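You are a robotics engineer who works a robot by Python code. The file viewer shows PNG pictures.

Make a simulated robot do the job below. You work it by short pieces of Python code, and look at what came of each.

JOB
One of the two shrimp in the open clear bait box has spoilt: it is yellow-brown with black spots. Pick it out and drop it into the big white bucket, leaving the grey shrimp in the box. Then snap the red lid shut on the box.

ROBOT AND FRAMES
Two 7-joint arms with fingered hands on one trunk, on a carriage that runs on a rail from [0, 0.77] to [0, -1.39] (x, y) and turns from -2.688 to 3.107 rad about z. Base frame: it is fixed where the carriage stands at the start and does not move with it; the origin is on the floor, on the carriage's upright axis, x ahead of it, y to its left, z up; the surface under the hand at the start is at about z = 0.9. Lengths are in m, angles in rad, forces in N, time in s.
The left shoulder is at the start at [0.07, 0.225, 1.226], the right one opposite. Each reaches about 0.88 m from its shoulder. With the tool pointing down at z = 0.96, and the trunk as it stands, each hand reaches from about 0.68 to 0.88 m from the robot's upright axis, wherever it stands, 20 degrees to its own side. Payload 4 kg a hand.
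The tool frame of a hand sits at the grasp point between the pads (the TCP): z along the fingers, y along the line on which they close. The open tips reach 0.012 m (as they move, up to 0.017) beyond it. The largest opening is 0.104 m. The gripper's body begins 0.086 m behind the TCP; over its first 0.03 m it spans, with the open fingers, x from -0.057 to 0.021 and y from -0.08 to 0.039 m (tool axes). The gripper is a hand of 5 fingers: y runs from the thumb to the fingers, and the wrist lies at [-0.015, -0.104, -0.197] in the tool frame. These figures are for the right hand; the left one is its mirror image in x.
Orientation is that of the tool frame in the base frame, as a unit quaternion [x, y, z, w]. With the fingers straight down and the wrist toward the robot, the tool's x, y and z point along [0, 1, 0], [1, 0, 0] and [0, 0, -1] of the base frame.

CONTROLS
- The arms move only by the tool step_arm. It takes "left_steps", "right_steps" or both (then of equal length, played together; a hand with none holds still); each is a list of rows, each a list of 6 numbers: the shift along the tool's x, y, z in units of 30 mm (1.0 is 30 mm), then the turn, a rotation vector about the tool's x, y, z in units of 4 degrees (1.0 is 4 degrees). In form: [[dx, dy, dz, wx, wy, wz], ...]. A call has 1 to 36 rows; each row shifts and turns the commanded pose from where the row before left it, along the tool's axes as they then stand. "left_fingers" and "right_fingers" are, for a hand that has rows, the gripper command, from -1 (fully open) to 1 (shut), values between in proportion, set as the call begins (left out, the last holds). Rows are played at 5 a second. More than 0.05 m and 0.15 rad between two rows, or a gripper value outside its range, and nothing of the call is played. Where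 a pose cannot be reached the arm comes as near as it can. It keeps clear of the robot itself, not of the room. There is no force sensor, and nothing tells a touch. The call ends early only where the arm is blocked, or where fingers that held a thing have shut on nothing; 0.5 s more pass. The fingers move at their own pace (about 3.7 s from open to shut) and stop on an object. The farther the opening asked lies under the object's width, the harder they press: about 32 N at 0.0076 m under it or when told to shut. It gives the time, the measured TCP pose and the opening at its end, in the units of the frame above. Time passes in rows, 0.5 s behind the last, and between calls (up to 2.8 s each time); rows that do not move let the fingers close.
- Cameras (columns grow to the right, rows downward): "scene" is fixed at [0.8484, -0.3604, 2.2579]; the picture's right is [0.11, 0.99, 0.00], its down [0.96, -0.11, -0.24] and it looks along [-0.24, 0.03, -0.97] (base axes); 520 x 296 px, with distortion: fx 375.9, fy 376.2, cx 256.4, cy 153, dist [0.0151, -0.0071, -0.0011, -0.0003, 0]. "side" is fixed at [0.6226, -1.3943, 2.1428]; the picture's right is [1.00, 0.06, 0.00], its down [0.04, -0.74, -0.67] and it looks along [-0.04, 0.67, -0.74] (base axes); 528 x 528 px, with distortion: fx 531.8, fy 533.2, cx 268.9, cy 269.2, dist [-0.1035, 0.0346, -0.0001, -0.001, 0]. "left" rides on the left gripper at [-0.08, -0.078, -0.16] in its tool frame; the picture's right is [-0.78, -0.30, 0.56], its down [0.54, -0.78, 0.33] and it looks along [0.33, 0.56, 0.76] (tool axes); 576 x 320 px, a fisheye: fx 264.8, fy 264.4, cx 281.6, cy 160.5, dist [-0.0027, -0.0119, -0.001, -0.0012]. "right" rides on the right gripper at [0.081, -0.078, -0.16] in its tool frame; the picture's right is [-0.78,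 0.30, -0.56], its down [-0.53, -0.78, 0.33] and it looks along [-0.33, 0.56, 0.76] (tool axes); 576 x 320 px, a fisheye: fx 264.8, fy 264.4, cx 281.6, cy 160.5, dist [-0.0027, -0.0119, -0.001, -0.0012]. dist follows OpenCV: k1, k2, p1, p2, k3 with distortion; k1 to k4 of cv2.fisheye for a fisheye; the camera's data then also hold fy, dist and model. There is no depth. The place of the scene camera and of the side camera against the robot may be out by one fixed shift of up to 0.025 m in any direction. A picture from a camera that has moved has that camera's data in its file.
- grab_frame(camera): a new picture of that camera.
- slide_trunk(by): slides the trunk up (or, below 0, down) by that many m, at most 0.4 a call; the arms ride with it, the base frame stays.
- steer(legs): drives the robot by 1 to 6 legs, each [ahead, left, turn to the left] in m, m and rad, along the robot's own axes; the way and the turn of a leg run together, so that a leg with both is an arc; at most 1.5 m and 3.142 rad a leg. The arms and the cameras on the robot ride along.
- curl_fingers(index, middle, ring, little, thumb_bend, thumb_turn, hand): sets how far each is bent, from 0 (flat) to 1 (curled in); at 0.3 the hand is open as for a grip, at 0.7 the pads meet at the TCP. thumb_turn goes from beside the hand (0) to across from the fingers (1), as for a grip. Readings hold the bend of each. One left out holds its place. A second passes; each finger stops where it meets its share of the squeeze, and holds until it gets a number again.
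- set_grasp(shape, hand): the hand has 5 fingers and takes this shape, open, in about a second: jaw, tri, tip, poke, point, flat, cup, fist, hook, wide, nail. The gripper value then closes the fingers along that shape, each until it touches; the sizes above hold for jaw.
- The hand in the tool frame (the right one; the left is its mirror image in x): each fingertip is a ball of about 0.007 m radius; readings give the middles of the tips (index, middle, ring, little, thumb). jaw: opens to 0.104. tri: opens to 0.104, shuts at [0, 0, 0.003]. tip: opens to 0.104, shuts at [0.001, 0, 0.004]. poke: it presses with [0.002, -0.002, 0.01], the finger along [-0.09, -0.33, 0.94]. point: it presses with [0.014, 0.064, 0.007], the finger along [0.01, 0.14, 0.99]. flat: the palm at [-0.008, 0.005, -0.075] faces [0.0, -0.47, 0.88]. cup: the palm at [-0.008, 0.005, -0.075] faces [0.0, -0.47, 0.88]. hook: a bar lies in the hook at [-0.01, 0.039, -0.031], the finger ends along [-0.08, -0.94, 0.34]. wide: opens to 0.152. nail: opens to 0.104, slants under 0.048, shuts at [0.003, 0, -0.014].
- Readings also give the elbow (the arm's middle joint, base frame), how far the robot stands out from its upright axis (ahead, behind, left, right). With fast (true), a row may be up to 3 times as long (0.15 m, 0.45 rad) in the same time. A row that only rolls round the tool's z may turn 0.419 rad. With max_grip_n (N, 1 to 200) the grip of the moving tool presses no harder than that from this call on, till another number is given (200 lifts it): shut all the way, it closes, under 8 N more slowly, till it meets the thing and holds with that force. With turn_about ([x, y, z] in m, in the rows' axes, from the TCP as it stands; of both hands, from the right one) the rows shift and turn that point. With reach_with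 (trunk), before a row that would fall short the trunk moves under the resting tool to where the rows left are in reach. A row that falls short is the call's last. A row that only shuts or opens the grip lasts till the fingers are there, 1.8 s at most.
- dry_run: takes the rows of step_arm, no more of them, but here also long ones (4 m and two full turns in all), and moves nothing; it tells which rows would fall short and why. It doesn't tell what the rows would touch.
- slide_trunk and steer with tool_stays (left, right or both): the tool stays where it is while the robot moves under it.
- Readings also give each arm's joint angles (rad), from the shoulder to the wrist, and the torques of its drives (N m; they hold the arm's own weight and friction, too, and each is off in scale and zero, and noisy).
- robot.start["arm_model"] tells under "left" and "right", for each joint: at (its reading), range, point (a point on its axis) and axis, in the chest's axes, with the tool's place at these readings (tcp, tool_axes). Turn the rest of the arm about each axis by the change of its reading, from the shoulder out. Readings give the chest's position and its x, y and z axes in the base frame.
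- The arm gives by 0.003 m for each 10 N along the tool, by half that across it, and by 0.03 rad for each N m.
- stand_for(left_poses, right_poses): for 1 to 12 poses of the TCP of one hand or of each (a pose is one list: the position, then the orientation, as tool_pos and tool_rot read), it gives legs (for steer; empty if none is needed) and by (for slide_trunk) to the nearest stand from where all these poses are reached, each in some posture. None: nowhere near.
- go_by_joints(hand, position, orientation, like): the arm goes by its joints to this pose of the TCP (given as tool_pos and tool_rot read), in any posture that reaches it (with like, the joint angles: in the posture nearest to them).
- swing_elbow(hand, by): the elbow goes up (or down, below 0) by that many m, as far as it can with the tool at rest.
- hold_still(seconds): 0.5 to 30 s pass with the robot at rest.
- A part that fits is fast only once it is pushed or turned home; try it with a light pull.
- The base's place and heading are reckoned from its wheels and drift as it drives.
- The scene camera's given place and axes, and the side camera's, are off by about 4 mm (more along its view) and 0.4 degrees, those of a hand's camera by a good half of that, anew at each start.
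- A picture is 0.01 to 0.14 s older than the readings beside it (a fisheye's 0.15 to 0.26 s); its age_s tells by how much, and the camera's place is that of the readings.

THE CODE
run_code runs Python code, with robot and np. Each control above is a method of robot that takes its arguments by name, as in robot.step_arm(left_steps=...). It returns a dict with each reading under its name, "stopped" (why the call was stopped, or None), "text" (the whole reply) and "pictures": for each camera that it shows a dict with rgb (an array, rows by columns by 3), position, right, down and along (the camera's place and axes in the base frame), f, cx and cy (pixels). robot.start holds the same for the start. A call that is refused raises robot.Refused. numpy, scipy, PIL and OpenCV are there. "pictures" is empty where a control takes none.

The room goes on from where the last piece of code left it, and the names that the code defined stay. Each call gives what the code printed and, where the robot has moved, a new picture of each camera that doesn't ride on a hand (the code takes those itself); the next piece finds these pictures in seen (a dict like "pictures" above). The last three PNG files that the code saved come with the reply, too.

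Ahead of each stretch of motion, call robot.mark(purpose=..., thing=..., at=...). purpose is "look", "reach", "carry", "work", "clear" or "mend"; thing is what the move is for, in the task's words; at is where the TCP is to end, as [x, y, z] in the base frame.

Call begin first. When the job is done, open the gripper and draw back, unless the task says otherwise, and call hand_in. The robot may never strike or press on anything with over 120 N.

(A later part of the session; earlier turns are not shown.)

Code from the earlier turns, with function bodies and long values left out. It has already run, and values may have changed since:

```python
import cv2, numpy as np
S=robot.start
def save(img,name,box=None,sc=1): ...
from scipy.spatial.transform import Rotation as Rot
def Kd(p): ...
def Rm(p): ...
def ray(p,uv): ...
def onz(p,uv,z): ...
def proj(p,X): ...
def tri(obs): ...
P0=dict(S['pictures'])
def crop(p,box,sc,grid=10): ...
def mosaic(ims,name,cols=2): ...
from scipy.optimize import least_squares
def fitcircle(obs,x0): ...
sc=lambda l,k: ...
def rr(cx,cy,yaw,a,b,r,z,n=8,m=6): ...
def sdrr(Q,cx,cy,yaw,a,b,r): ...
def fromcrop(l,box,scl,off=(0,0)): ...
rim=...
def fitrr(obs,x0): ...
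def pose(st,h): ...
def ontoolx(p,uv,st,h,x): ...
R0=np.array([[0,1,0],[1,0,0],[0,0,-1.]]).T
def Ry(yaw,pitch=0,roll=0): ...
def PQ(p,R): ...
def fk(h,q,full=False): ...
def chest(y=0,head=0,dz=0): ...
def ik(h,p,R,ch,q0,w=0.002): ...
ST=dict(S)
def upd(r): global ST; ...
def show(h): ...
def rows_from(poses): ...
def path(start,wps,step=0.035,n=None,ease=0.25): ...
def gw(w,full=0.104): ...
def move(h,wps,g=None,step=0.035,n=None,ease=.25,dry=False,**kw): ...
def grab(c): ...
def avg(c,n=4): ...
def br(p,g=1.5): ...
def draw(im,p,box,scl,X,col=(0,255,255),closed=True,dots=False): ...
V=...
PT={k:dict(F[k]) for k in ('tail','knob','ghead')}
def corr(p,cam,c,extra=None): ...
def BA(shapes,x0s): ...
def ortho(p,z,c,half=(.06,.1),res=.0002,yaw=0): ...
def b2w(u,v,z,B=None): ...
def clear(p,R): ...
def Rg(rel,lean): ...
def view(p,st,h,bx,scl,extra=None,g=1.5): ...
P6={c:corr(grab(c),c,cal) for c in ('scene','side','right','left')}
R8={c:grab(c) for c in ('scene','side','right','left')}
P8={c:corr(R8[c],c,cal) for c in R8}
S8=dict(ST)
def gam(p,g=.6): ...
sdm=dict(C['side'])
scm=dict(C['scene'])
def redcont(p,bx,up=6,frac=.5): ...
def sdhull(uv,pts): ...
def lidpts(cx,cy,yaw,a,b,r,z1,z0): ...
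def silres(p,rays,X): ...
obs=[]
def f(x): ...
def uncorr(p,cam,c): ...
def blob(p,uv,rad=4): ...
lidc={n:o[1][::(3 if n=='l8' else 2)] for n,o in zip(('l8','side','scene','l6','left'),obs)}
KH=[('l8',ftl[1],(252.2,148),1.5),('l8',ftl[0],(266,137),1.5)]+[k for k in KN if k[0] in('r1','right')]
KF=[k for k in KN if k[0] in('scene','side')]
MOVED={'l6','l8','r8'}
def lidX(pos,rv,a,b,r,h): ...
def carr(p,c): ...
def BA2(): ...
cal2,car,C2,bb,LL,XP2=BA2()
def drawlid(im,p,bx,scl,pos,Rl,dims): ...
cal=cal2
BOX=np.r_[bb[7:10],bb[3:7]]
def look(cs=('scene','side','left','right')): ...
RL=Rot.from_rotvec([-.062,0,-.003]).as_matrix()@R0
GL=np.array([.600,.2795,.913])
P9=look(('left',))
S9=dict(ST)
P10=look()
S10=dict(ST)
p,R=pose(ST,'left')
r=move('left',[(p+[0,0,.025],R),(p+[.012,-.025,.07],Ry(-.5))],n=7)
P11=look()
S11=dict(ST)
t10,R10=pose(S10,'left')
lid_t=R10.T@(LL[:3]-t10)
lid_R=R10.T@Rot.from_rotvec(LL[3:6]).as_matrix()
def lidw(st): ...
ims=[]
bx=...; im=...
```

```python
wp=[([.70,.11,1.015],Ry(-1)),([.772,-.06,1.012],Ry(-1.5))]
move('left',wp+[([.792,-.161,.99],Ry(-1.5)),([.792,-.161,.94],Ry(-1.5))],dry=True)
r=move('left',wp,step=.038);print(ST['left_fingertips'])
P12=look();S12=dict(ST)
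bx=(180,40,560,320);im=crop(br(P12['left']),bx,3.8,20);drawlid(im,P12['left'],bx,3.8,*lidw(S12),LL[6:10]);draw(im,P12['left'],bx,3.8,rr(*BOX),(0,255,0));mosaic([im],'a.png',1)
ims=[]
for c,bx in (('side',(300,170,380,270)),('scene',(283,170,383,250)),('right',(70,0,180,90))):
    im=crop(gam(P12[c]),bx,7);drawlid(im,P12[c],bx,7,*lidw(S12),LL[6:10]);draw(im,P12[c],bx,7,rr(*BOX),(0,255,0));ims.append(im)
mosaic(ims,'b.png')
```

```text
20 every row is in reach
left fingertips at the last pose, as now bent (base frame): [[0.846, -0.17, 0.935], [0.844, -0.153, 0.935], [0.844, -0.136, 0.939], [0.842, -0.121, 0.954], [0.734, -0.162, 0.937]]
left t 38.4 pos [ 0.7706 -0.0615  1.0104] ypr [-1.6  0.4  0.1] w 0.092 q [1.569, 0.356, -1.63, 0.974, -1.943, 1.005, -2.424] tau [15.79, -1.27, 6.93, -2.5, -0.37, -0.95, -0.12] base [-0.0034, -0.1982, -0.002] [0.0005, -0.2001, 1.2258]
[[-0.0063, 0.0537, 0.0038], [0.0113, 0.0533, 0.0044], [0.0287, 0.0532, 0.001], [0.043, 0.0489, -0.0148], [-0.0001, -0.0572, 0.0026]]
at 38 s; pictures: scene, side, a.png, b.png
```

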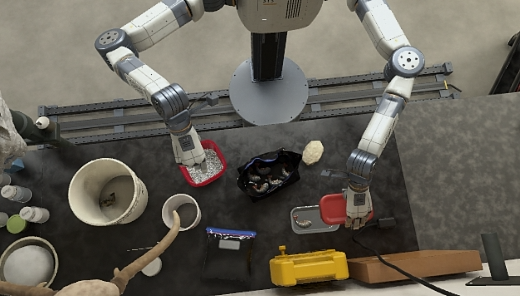

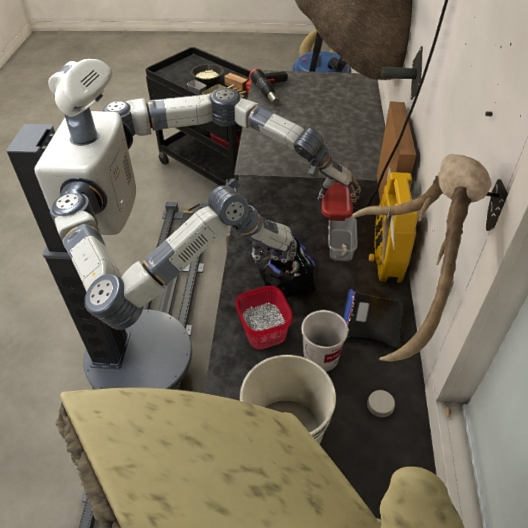

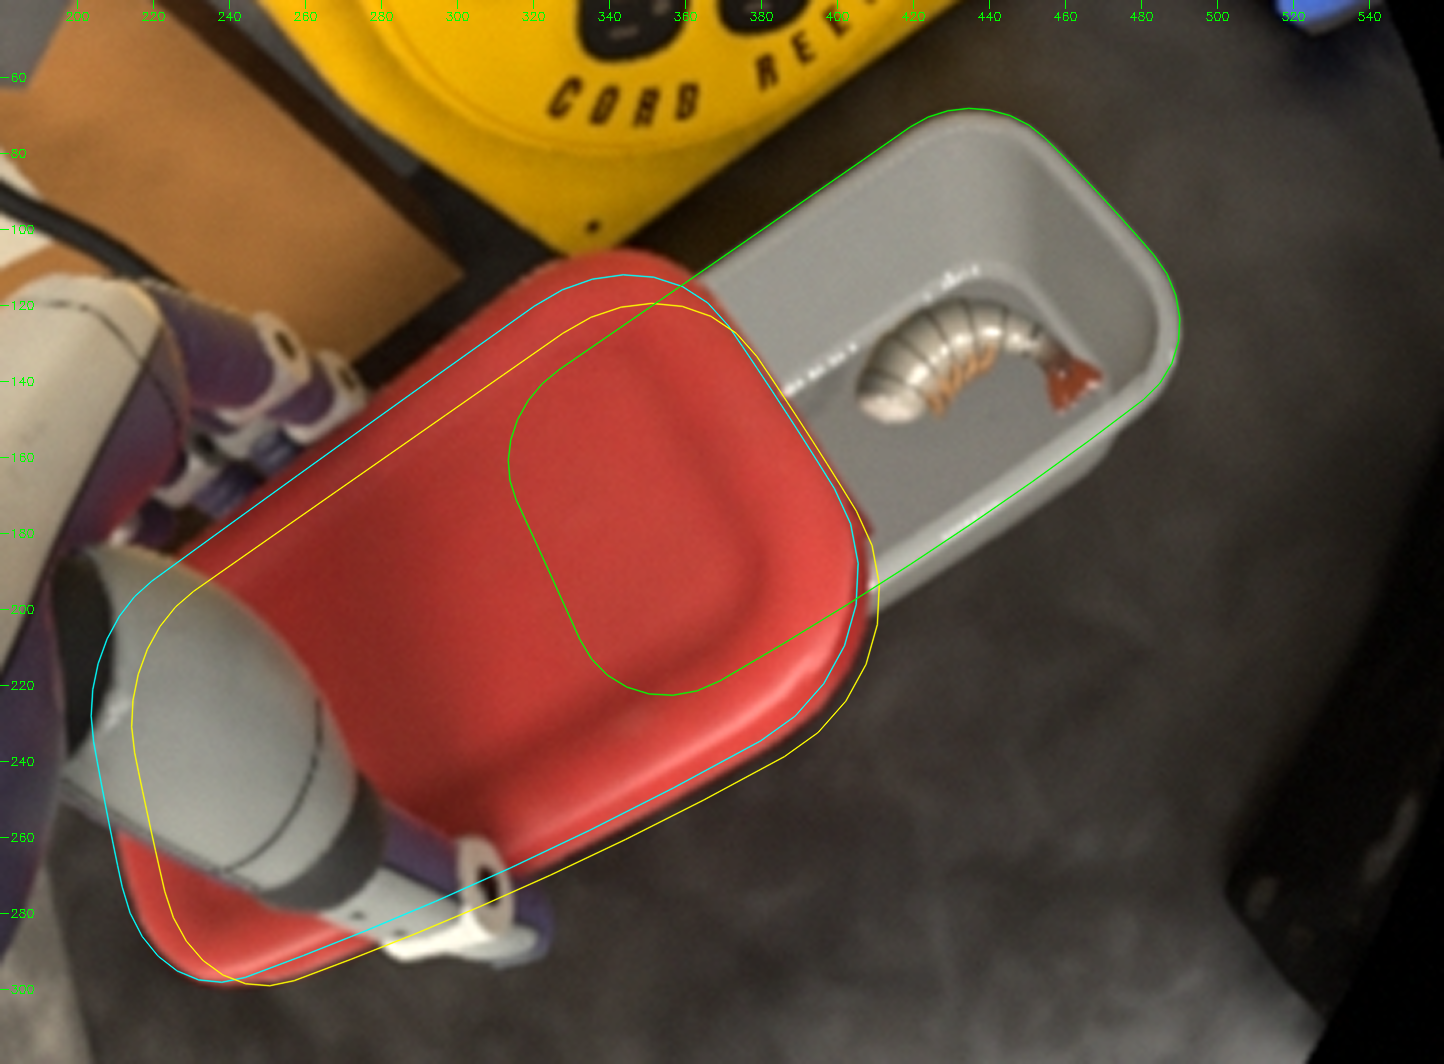

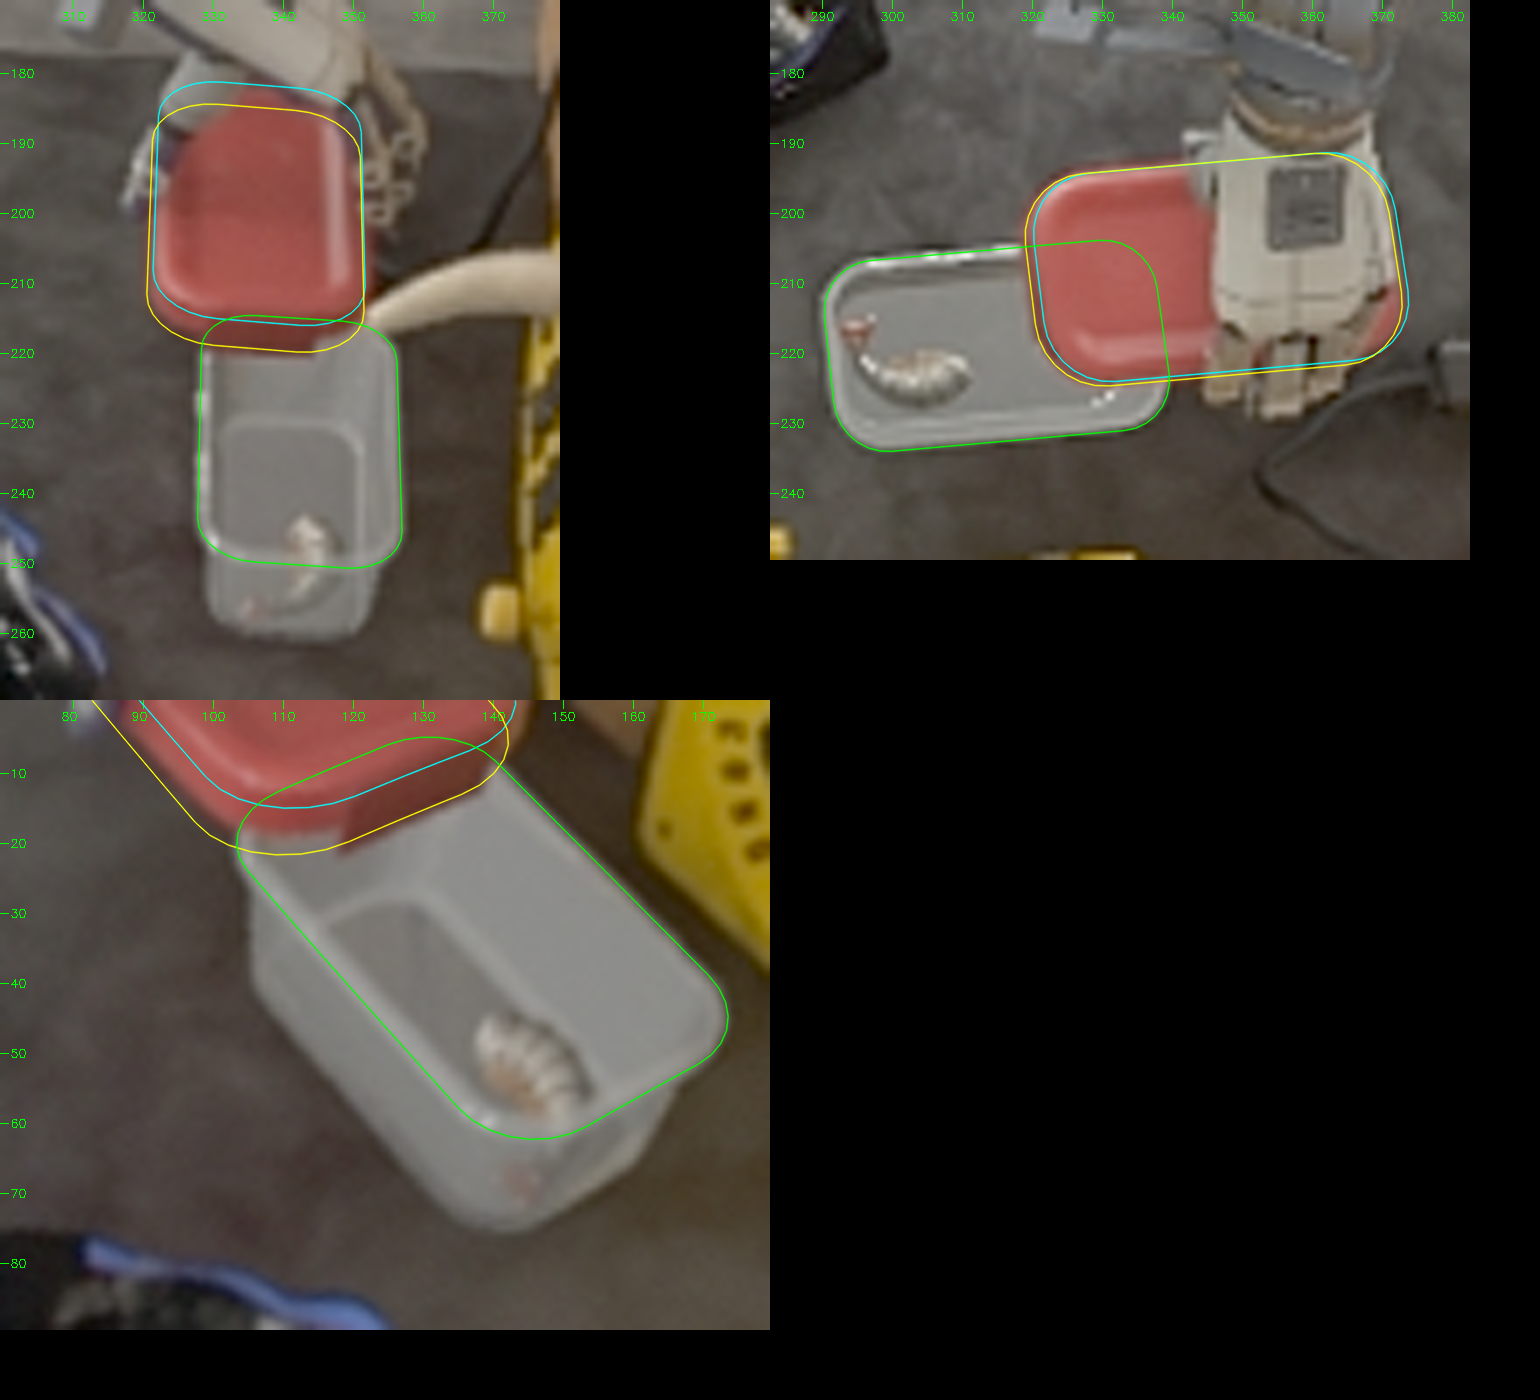

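```python
from scipy.ndimage import map_coordinates,gaussian_filter
def edges(p,X,keep,w=2.5,minc=8):
    uv=proj(p,X);tg=np.roll(uv,-1,0)-np.roll(uv,1,0);n=np.c_[tg[:,1],-tg[:,0]];n/=np.linalg.norm(n,axis=1,keepdims=True)+1e-9
    n*=np.sign(((uv-uv.mean(0))*n).sum(1))[:,None]
    g=gaussian_filter(p['rgb'].astype(float).mean(2),.4);s=np.arange(-w,w+.01,.1);out=[]
    for a,b in zip(uv,n):
        if not keep(a): continue
        q=a+s[:,None]*b;v=map_coordinates(g,[q[:,1],q[:,0]],order=3,mode='nearest');d=-np.gradient(v,s);i=np.argmax(d)
        if 0<i<len(s)-1 and d[i]>minc and v.max()<175: out.append(q[i])
    return np.array(out)
XB=rr(*BOX,5,8)
rimB={'scene':edges(dict(C2['scene'],rgb=np.mean([P8['scene']['rgb'],P6['scene']['rgb'],P10['scene']['rgb']],0)),XB,lambda a:True,1.5),
'side':edges(dict(C2['side'],rgb=np.mean([P8['side']['rgb'],P6['side']['rgb'],P10['side']['rgb']],0)),XB,lambda a:a[1]<246 and not(a[0]>349 and a[1]<219.5),1.5),
'r8':edges(C2['r8'],XB,lambda a:a[1]<20+(a[0]-100)*.47,2),
'l6':edges(C2['l6'],XB,lambda a:a[1]<176-(a[0]-325)*.52,2),
'l12':edges(P12['left'],XB,lambda a:a[0]>370 and (a[1]<135 or (a[0]>480 and a[1]<146)),4.5)}
print({k:len(v) for k,v in rimB.items()})
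V['l12']=(uncorr(P12['left'],'left',cal),'left');V['l9']=(uncorr(P9['left'],'left',cal),'left');MOVED|={'l12','l9'}
PT['s2']['l12']=tuple(blob(P12['left'],(335.5,99.3),4))
PT['gt2']=dict(scene=(294.8,216.8),side=(335.7,256),l12=(461.5,141.5),r8=(143.7,68),l6=(383.5,149.7))
def sel(c,f): return c[[f(a) for a in c]]
lidB={}
c=redcont(P12['left'],(190,85,440,320),frac=.55);lidB['l12']=sel(c,lambda a:(a[0]>322 and a[1]<266) or (a[0]>283 and a[1]<150) or (a[0]<272 and a[1]>282+(a[0]-250)*.2 and a[0]>=218) or (a[0]<218 and a[1]>268))[::4]
c=redcont(P12['side'],(310,175,365,228));lidB['side']=sel(c,lambda a:(a[0]<326 and 203<a[1]) or (a[0]>346.5 and 206<a[1]<213) or (a[1]<186 and 337<a[0]<346))
c=redcont(P12['scene'],(314,185,380,232));lidB['scene']=sel(c,lambda a:(a[0]<340 and not(a[0]<324 and 200<a[1]<219)))
c=redcont(P12['right'],(78,0,150,28));lidB['r8']=sel(c,lambda a:a[1]>5 and a[0]<116)
c=redcont(P9['left'],(190,85,440,320),frac=.55);lidc['l9']=sel(c,lambda a:(a[0]>305 and a[1]<276) or (a[0]>228 and a[1]<182) or (a[0]<256 and a[1]>287+(a[0]-250)*.2 and a[0]>=218) or (a[0]<218 and a[1]>272))[::4]
TABB={'r8':[(-1,(117.8,21.7))],'side':[(-1,(328.3,219.6)),(1,(344.6,220.4))],'l12':[(-1,(410,179.5))]}
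TABA={'side':[(-1,(279.3,175)),(1,(293.3,175.4))],'scene':[(-1,(398.7,149))]}
ims=[]
for v,p,bx,scl in (('l12',P12['left'],(190,60,500,310),2.5),('side',P12['side'],(305,175,375,260),7.3),('scene',P12['scene'],(283,180,383,245),7.5),('r8',P12['right'],(80,0,180,80),7.5)):
    im=crop(gam(p),bx,scl,20 if v=='l12' else 10)
    for arr,col in ((lidB[v],(0,255,255)),(rimB[v],(0,255,0)),(np.array([u for s_,u in TABB.get(v,[])]).reshape(-1,2),(0,0,255))):
        for a in (arr-bx[:2]+.5)*scl: cv2.circle(im,(int(a[0]),int(a[1])),2,col,-1)
    ims.append(im)
mosaic(ims,'a.png')
```

```text
{'scene': 48, 'side': 34, 'r8': 30, 'l6': 34, 'l12': 22}
at 38 s; pictures: a.png
```

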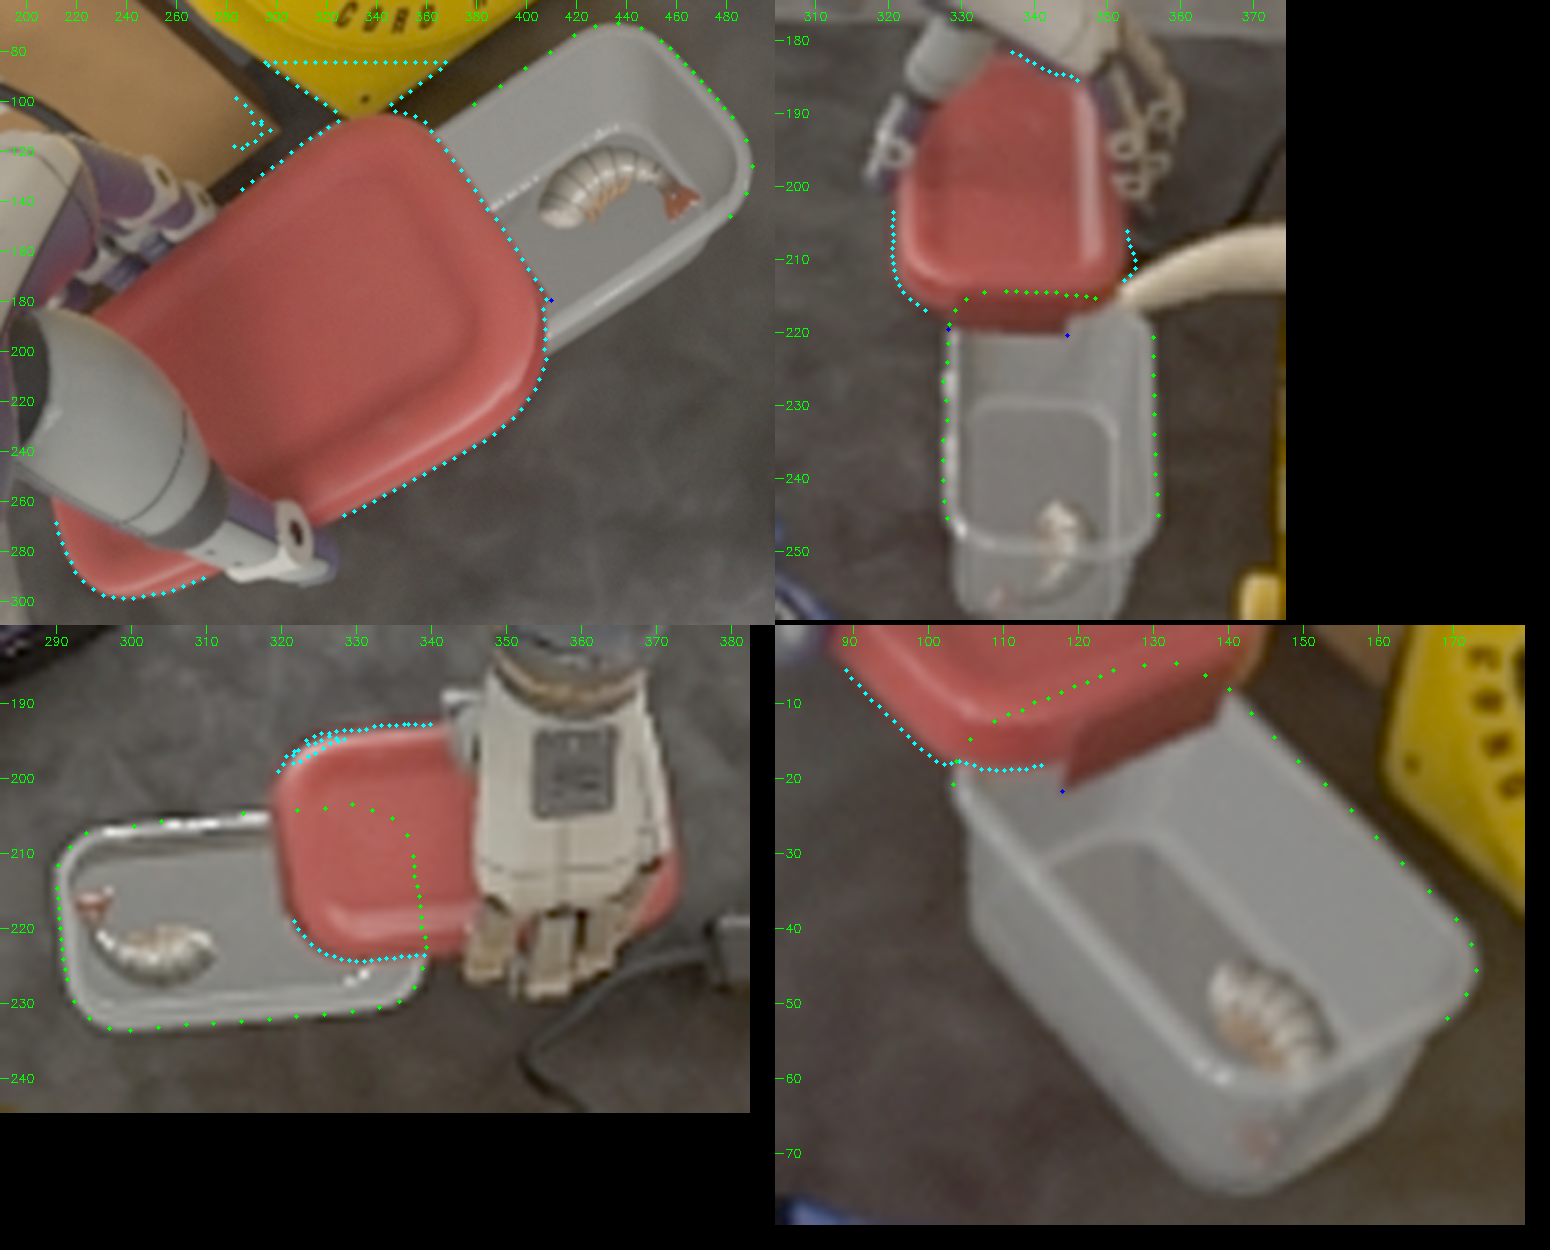

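```python
def redref(p,c,w=2.5):
    a=p['rgb'].astype(float);g=gaussian_filter(np.maximum(a[...,0]-2*a[...,1]+a[...,2],-3),.4)
    gy,gx=np.gradient(gaussian_filter(g,1.5));s=np.arange(-w,w+.01,.1);out=[]
    for q0 in c:
        n=-np.array([map_coordinates(gx,[[q0[1]],[q0[0]]],order=1)[0],map_coordinates(gy,[[q0[1]],[q0[0]]],order=1)[0]]);m=np.linalg.norm(n)
        if m<5: continue
        q=q0+s[:,None]*n/m;v=map_coordinates(g,[q[:,1],q[:,0]],order=3,mode='nearest');d=-np.gradient(v,s);i=np.argmax(d)
        if 0<i<len(s)-1: out.append(q[i])
    return np.array(out)
def redcont2(p,bx,up=4):
    a=p['rgb'][bx[1]:bx[3],bx[0]:bx[2]].astype(np.float32);red=cv2.resize(a[...,0]-2*a[...,1]+a[...,2],None,fx=up,fy=up,interpolation=cv2.INTER_CUBIC)
    cs,_=cv2.findContours((red>32).astype(np.uint8),cv2.RETR_EXTERNAL,cv2.CHAIN_APPROX_NONE)
    c=np.vstack([k[:,0] for k in cs if len(k)>25*up])[::up].astype(float);return (c+.5)/up-.5+bx[:2]
selH=lambda a:(a[0]>322 and a[1]<266 and not(a[0]>392 and a[1]<186)) or (a[0]>283 and a[1]<150) or (a[0]<272 and a[1]>282+(a[0]-250)*.2 and a[0]>=218) or (a[0]<218 and a[1]>268)
p=P12['left'];lidB['l12']=redref(p,sel(redcont2(p,(190,85,440,320)),selH)[::4])
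p=P12['side'];lidB['side']=redref(p,sel(redcont2(p,(310,175,365,228)),lambda a:(a[0]<326 and 203<a[1]) or (a[0]>346.5 and 206<a[1]<213)),1.5)
p=P12['scene'];lidB['scene']=redref(p,sel(redcont2(p,(314,185,380,232)),lambda a:(a[0]<340 and not(a[0]<330 and a[1]<219))),1.5)
p=P12['right'];lidB['r8']=redref(p,sel(redcont2(p,(78,0,150,28)),lambda a:a[1]>5 and a[0]<116),1.5)
for v,p in (('l8',P8['left']),('l9',P9['left']),('side',sdm),('scene',scm),('l6',P6['left']),('left',P0['left'])): lidc[v]=redref(p,lidc[v],2)
def lidX(pos,rv,a,b,r,h,ch=.003):
    X=np.vstack([rr(0,0,0,a-ch,b-ch,r-ch,0,10,0),rr(0,0,0,a-.3*ch,b-.3*ch,r-.3*ch,-.3*ch,10,0),rr(0,0,0,a,b,r,-ch,10,0),rr(0,0,0,a,b,r,-h,10,0)])
    return X@Rot.from_rotvec(rv).as_matrix().T+pos
def BA3():
    names=list(PT);vs=list(V)
    X0=[tri([(corr(*V[v],cal),uv) for v,uv in PT[n].items()])[0] for n in names]
    sig=np.r_[[.012]*3,[.005]*3,[.003,.003,.005],[.005]*3,[.003,.003,.005],[.0035]*3,[.002,.002,.003],[.0035]*3,[.002,.002,.003],[.001,.003,.003],np.tile([.0025]*3+[.0009]*3,len(vs))]
    pb,Rb=lidw(S12)
    n0=len(sig);x0=np.r_[cal,np.zeros(n0-27),bb,LL,pb,Rot.from_matrix(Rb).as_rotvec(),[.026,.001,.022],np.ravel(X0)];n1=n0+30
    def cams(x):
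        C={}
        for i,v in enumerate(vs):
            p=corr(V[v][0],V[v][1],x,x[30+6*i:36+6*i]);C[v]=carr(p,x[27:30]) if v in MOVED else p
        return C
    def f(x):
        C=cams(x);r=[x[:n0]/sig];b0=x[n0:n0+7];l=x[n0+10:n0+21];lb=x[n0+21:n0+27];tb=x[n0+27:n0+30]
        for sh,b,o in ((rim,b0,.3),(rimB,np.r_[x[n0+7:n0+10],b0[3:]],.2)):
            for v,uv in sh.items():
                Q=onz(C[v],uv,b[6]).reshape(-1,3);r.append((sdrr(Q,*b[:6])/np.linalg.norm(Q-C[v]['position'],axis=1)*C[v]['f']-o)/.6)
        for ps,cc,tt in ((l[:6],lidc,TABA),(lb,lidB,TABB)):
            X=lidX(ps[:3],ps[3:6],*l[6:10])
            for v,uv in cc.items(): r.append((silres(C[v],ray(C[v],uv),X)-l[10])/.7)
            for v,ls in tt.items():
                for sg,uv in ls: r.append((proj(C[v],ps[:3]+Rot.from_rotvec(ps[3:6]).apply([sg*tb[0],-l[7]-tb[1],-tb[2]]))[0]-uv)/.6)
        r.append([l[10]/.2,tb[1]/.002])
        for i,n in enumerate(names):
            for v,uv in PT[n].items(): r.append((proj(C[v],x[n1+3*i:n1+3*i+3])[0]-uv)/(0.35 if n[0] in 'sb' and n!='stail' else 1.))
        for v,X,uv,s in KF: r.append((proj(C[v],X)[0]-uv)/s)
        for v,X,uv,s in KH: r.append((proj(corr(*V[v],x),X)[0]-uv)/s)
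        return np.concatenate(r)
    s=least_squares(f,x0,loss='soft_l1',f_scale=1.5,x_scale='jac',max_nfev=20)
    sd=np.sqrt(np.diag(np.linalg.pinv(s.jac.T@s.jac)))
    print('rms',np.sqrt(np.mean(s.fun**2)),'max',np.abs(s.fun).max());print(s.x[:3]);print(s.x[3:27].reshape(4,6));print('carr',s.x[27:30]);print(dict(zip(vs,s.x[30:n0].reshape(-1,6))))
    for a,b in ((0,10),(10,21),(21,30)): print(s.x[n0+a:n0+b]);print('  sd',sd[n0+a:n0+b])
    return s.x[:27],s.x[27:30],cams(s.x),s.x[n0:n0+10],s.x[n0+10:n0+21],s.x[n0+21:n0+27],s.x[n0+27:n1]
cal3,car3,C3,bb3,LL3,LB,TB=BA3()
ims=[]
for v,p,bx,scl in (('l12',P12['left'],(190,60,500,310),2.5),('side',P12['side'],(305,175,375,260),7.3),('scene',P12['scene'],(283,180,383,245),7.5),('r8',P12['right'],(80,0,180,80),7.5)):
    im=crop(gam(p),bx,scl,20 if v=='l12' else 10);drawlid(im,C3[v],bx,scl,LB[:3],Rot.from_rotvec(LB[3:]).as_matrix(),LL3[6:10]);draw(im,C3[v],bx,scl,rr(*np.r_[bb3[7:10],bb3[3:7]]),(0,255,0));ims.append(im)
mosaic(ims,'a.png')
```

```text
rms 0.4684947990842109 max 3.171304369230475
[ 0.0123 -0.0011 -0.0079]
[[-0.0024 -0.0022  0.0061  0.0004  0.0001  0.0011]
 [-0.0035 -0.0019 -0.0017  0.0005  0.0004 -0.0009]
 [-0.0012  0.0002  0.0017  0.0006 -0.0004  0.0025]
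 [-0.0019  0.0006  0.      0.0009 -0.     -0.0004]]
carr [-0.0004 -0.0011  0.0003]
{'scene': array([-0.0006, -0.0005,  0.0012,  0.    ,  0.    ,  0.    ]), 'side': array([-0.0008, -0.0005, -0.0004,  0.    ,  0.    , -0.    ]), 'left': array([-0.0008, -0.0011,  0.0004, -0.0002,  0.0002,  0.0005]), 'right': array([-0.0018,  0.0014,  0.0005,  0.0003,  0.0003,  0.0001]), 'r1': array([ 0.0006,  0.0002, -0.0001, -0.    , -0.0005,  0.0008]), 'l6': array([ 0.001 ,  0.0042,  0.0036,  0.0006, -0.0003, -0.0006]), 'l8': array([ 0.    ,  0.0005,  0.0006,  0.0004,  0.    , -0.0003]), 'r8': array([ 0.0018, -0.0002, -0.0002, -0.0004, -0.0003, -0.0001]), 'r2': array([-0.0012, -0.0005, -0.0005,  0.0007,  0.0003, -0.001 ]), 'l12': array([-0.0009, -0.0014, -0.0026,  0.    , -0.    ,  0.0003]), 'l9': array([-0.0002, -0.0004, -0.0006, -0.0005,  0.0003,  0.0004])}
[ 0.7883 -0.167  -0.116   0.0454  0.0811  0.0256  0.9579  0.7912 -0.1597 -0.033 ]
  sd [0.0008 0.0009 0.0049 0.0002 0.0003 0.0006 0.0013 0.0009 0.0009 0.005 ]
[ 0.5981  0.2812  0.9196 -0.0686 -0.0138 -0.0003  0.049   0.0856  0.0299  0.0147 -0.0365]
  sd [0.0012 0.0013 0.0016 0.0062 0.0113 0.0037 0.0004 0.0007 0.0004 0.001  0.1141]
[ 0.7706 -0.0601  1.0171 -0.0511 -0.0172 -0.0116  0.0251  0.0005  0.0244]
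  sd [0.0009 0.0011 0.0014 0.0084 0.0131 0.0041 0.0005 0.0004 0.0013]
at 38 s; pictures: a.png
```

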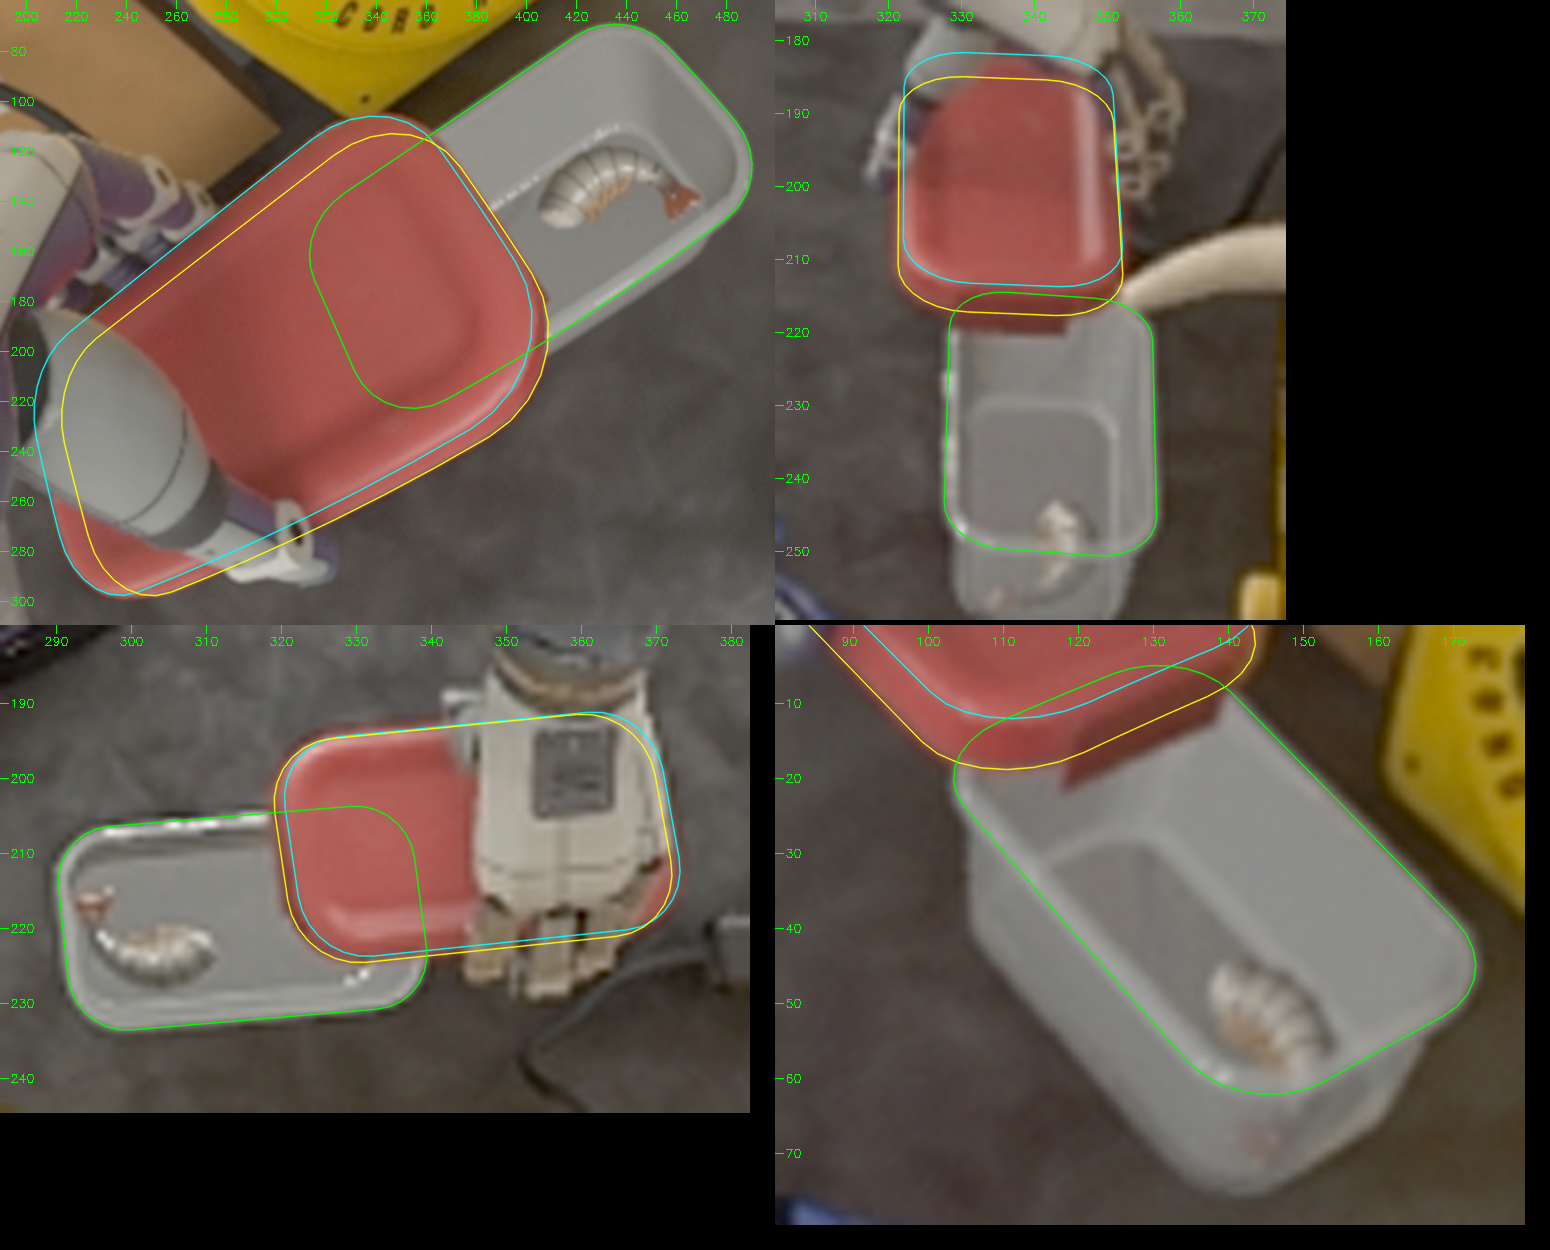

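```python
cal=cal3;BOX=np.r_[bb3[7:10],bb3[3:7]];DIM=LL3[6:10]
raws=[(uncorr(P['left'],'left',cal2),st) for P,st in ((P9,S9),(P10,S10),(P11,S11),(P12,S12))]+[(R8['left'],S8),(P0['left'],S)]
ps=[];Rs=[]
for p,st in raws:
    t,Rt=pose(st,'left');ps.append(Rt.T@(p['position']-t));Rs.append(Rt.T@Rm(p));print(ps[-1],Rot.from_matrix(Rs[0].T@Rs[-1]).as_rotvec())
Rmean=Rot.from_matrix(Rs).mean().as_matrix()
def incam(p):
    q=dict(p);q['position']=R0@np.mean(ps,0);q['right'],q['down'],q['along']=(R0@Rmean).T;return corr(q,'left',cal)
def fitinhand(p,seln=selH,x0=[0,0,.006,0,0,0]):
    c=redref(p,sel(redcont2(p,(190,85,440,320)),seln)[::2]);q=incam(p);ry=ray(q,c)
    s=least_squares(lambda x:silres(q,ry,lidX(x[:3],x[3:],*DIM)),x0,loss='soft_l1',f_scale=.4,x_scale='jac')
    return s.x,np.sqrt(np.diag(np.linalg.inv(s.jac.T@s.jac)))*.5,np.sqrt(np.mean(s.fun**2))
for P in (P9,P10,P11,P12): print(fitinhand(P['left']))
bx=(190,85,440,320)
ch=lambda p:np.clip((p['rgb'].astype(float)@[1,-2,1])*2.5,0,255)
q=dict(P12['left']);q['rgb']=np.stack([ch(P9['left']),ch(P12['left']),ch(P12['left'])],2).astype(np.uint8)
q2=dict(q);q2['rgb']=np.stack([ch(P11['left']),ch(P12['left']),ch(P12['left'])],2).astype(np.uint8)
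mosaic([crop(q,bx,3,20),crop(q2,bx,3,20)],'a.png')
```

```text
[-0.0803 -0.0785 -0.1598] [-0. -0.  0.]
[-0.0798 -0.0778 -0.1608] [-0.0036 -0.      0.0024]
[-0.0817 -0.0794 -0.1603] [-0.0036  0.0023  0.0045]
[-0.0798 -0.0787 -0.1611] [0.0008 0.0016 0.0017]
[-0.0809 -0.0795 -0.1601] [-0.0009 -0.0023  0.0002]
[-0.0825 -0.0794 -0.1598] [-0.0018 -0.0009  0.0035]
(array([-0.0006,  0.0011,  0.0077, -0.0131, -0.0067, -0.0023]), array([0.0001, 0.0001, 0.0002, 0.0052, 0.0089, 0.0018]), np.float64(2.528799638270851))
(array([-0.0002,  0.0007,  0.0062, -0.0058, -0.0148,  0.0152]), array([0.0001, 0.0001, 0.0002, 0.0055, 0.0087, 0.0018]), np.float64(0.34505055316095434))
(array([-0.0003,  0.0009,  0.0062, -0.0286,  0.0064,  0.0167]), array([0.0001, 0.0001, 0.0002, 0.0052, 0.0084, 0.0018]), np.float64(0.36929313598724056))
(array([-0.0002,  0.0016,  0.0063, -0.0593, -0.0068,  0.0122]), array([0.0001, 0.0001, 0.0002, 0.0052, 0.0079, 0.002 ]), np.float64(0.4276714713575152))
at 38 s; pictures: a.png
```

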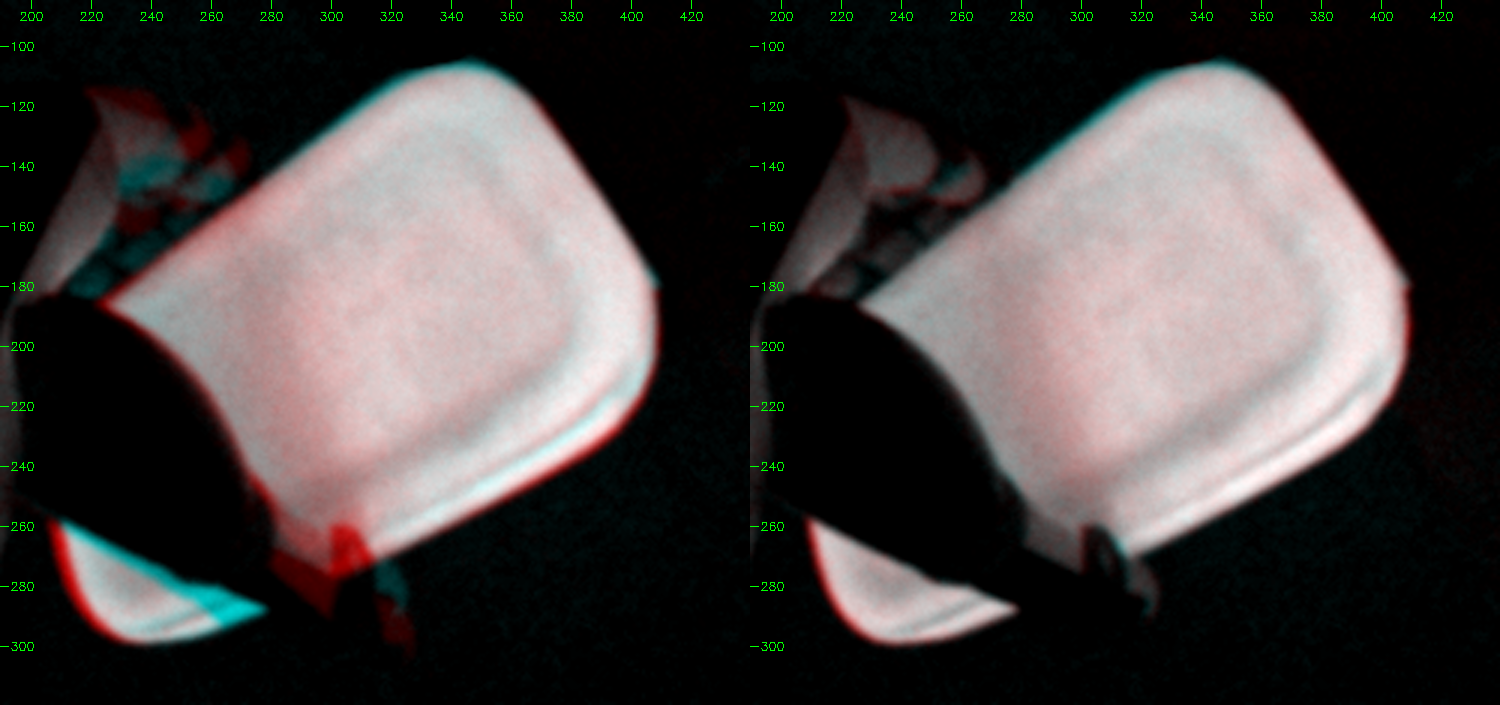

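```python
def hand_for(lidnow,pos,rv,st=None):
    t,Rt=pose(st or ST,'left');Rl=Rot.from_rotvec(lidnow[3:]).as_matrix();D=Rot.from_rotvec(rv).as_matrix()@Rl.T
    return np.array(pos)+D@(t-lidnow[:3]),D@Rt
LBn=LB.copy();LBn[3]=-.054;LBn[4]=-.008
tg=hand_for(LBn,[BOX[0],BOX[1]-.001,.987],[0,0,BOX[2]])
print(tg[0])
r=move('left',[(tg[0]+[-.001,.012,.012],tg[1]),tg],step=.025);print(ST['left_fingertips'])
def refix(v,p):  # fixed or parked camera: keep the fitted place, take the new image
    return dict(C3[v],rgb=p['rgb'])
def state():
    P=look();P['scene']=refix('scene',P['scene']);P['side']=refix('side',P['side']);P['right']=refix('r8',P['right']);P['left']=carr(P['left'],car3);return P
def lidworld(P,st):
    x,sd,rms=fitinhand(P['left']);t,Rt=pose(st,'left');M=Rt@R0.T
    return np.r_[t+M@x[:3]+[car3[0],car3[1],0],Rot.from_matrix(M@Rot.from_rotvec(x[3:]).as_matrix()).as_rotvec()],x,rms
def overlay(P,L,name='a.png',lines=True):
    ims=[]
    for c,bx,scl in (('left',(190,80,460,310),2.8),('side',(310,195,375,268),9),('scene',(280,185,355,245),10),('right',(90,0,185,80),7.9)):
        im=crop(gam(P[c]),bx,scl,20 if c=='left' else 10)
        if lines:
            drawlid(im,P[c],bx,scl,L[:3],Rot.from_rotvec(L[3:]).as_matrix(),DIM);draw(im,P[c],bx,scl,rr(*BOX),(0,255,0))
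        ims.append(im)
    mosaic(ims,name)
P13=state();S13=dict(ST);L13,x,rms=lidworld(P13,S13);print(L13,x,rms,BOX)
overlay(P13,L13);overlay(P13,L13,'b.png',False)
```

```text
[ 0.7911 -0.1618  0.9803]
left t 40.3 pos [ 0.7918 -0.1626  0.9806] ypr [-3.   0.9  3.1] w 0.0932 q [1.517, -0.017, -1.646, 0.536, -1.937, 0.976, -2.515] tau [16.35, -0.93, 4.89, -2.41, -0.33, -0.95, -0.18] base [-0.0034, -0.1982, -0.002] [0.0005, -0.2003, 1.2258]
[[-0.0051, 0.055, 0.004], [0.0113, 0.0533, 0.0044], [0.028, 0.0534, 0.0001], [0.043, 0.0489, -0.0148], [-0.0007, -0.056, 0.0009]]
[ 0.7918 -0.1634  0.9869 -0.0063  0.022  -0.0289] [ 0.0003  0.0007  0.0063 -0.0604  0.0069  0.0228] 0.4212185286472702 [ 0.7912 -0.1597 -0.033   0.0454  0.0811  0.0256  0.9579]
at 40 s; pictures: scene, side, a.png, b.png
```

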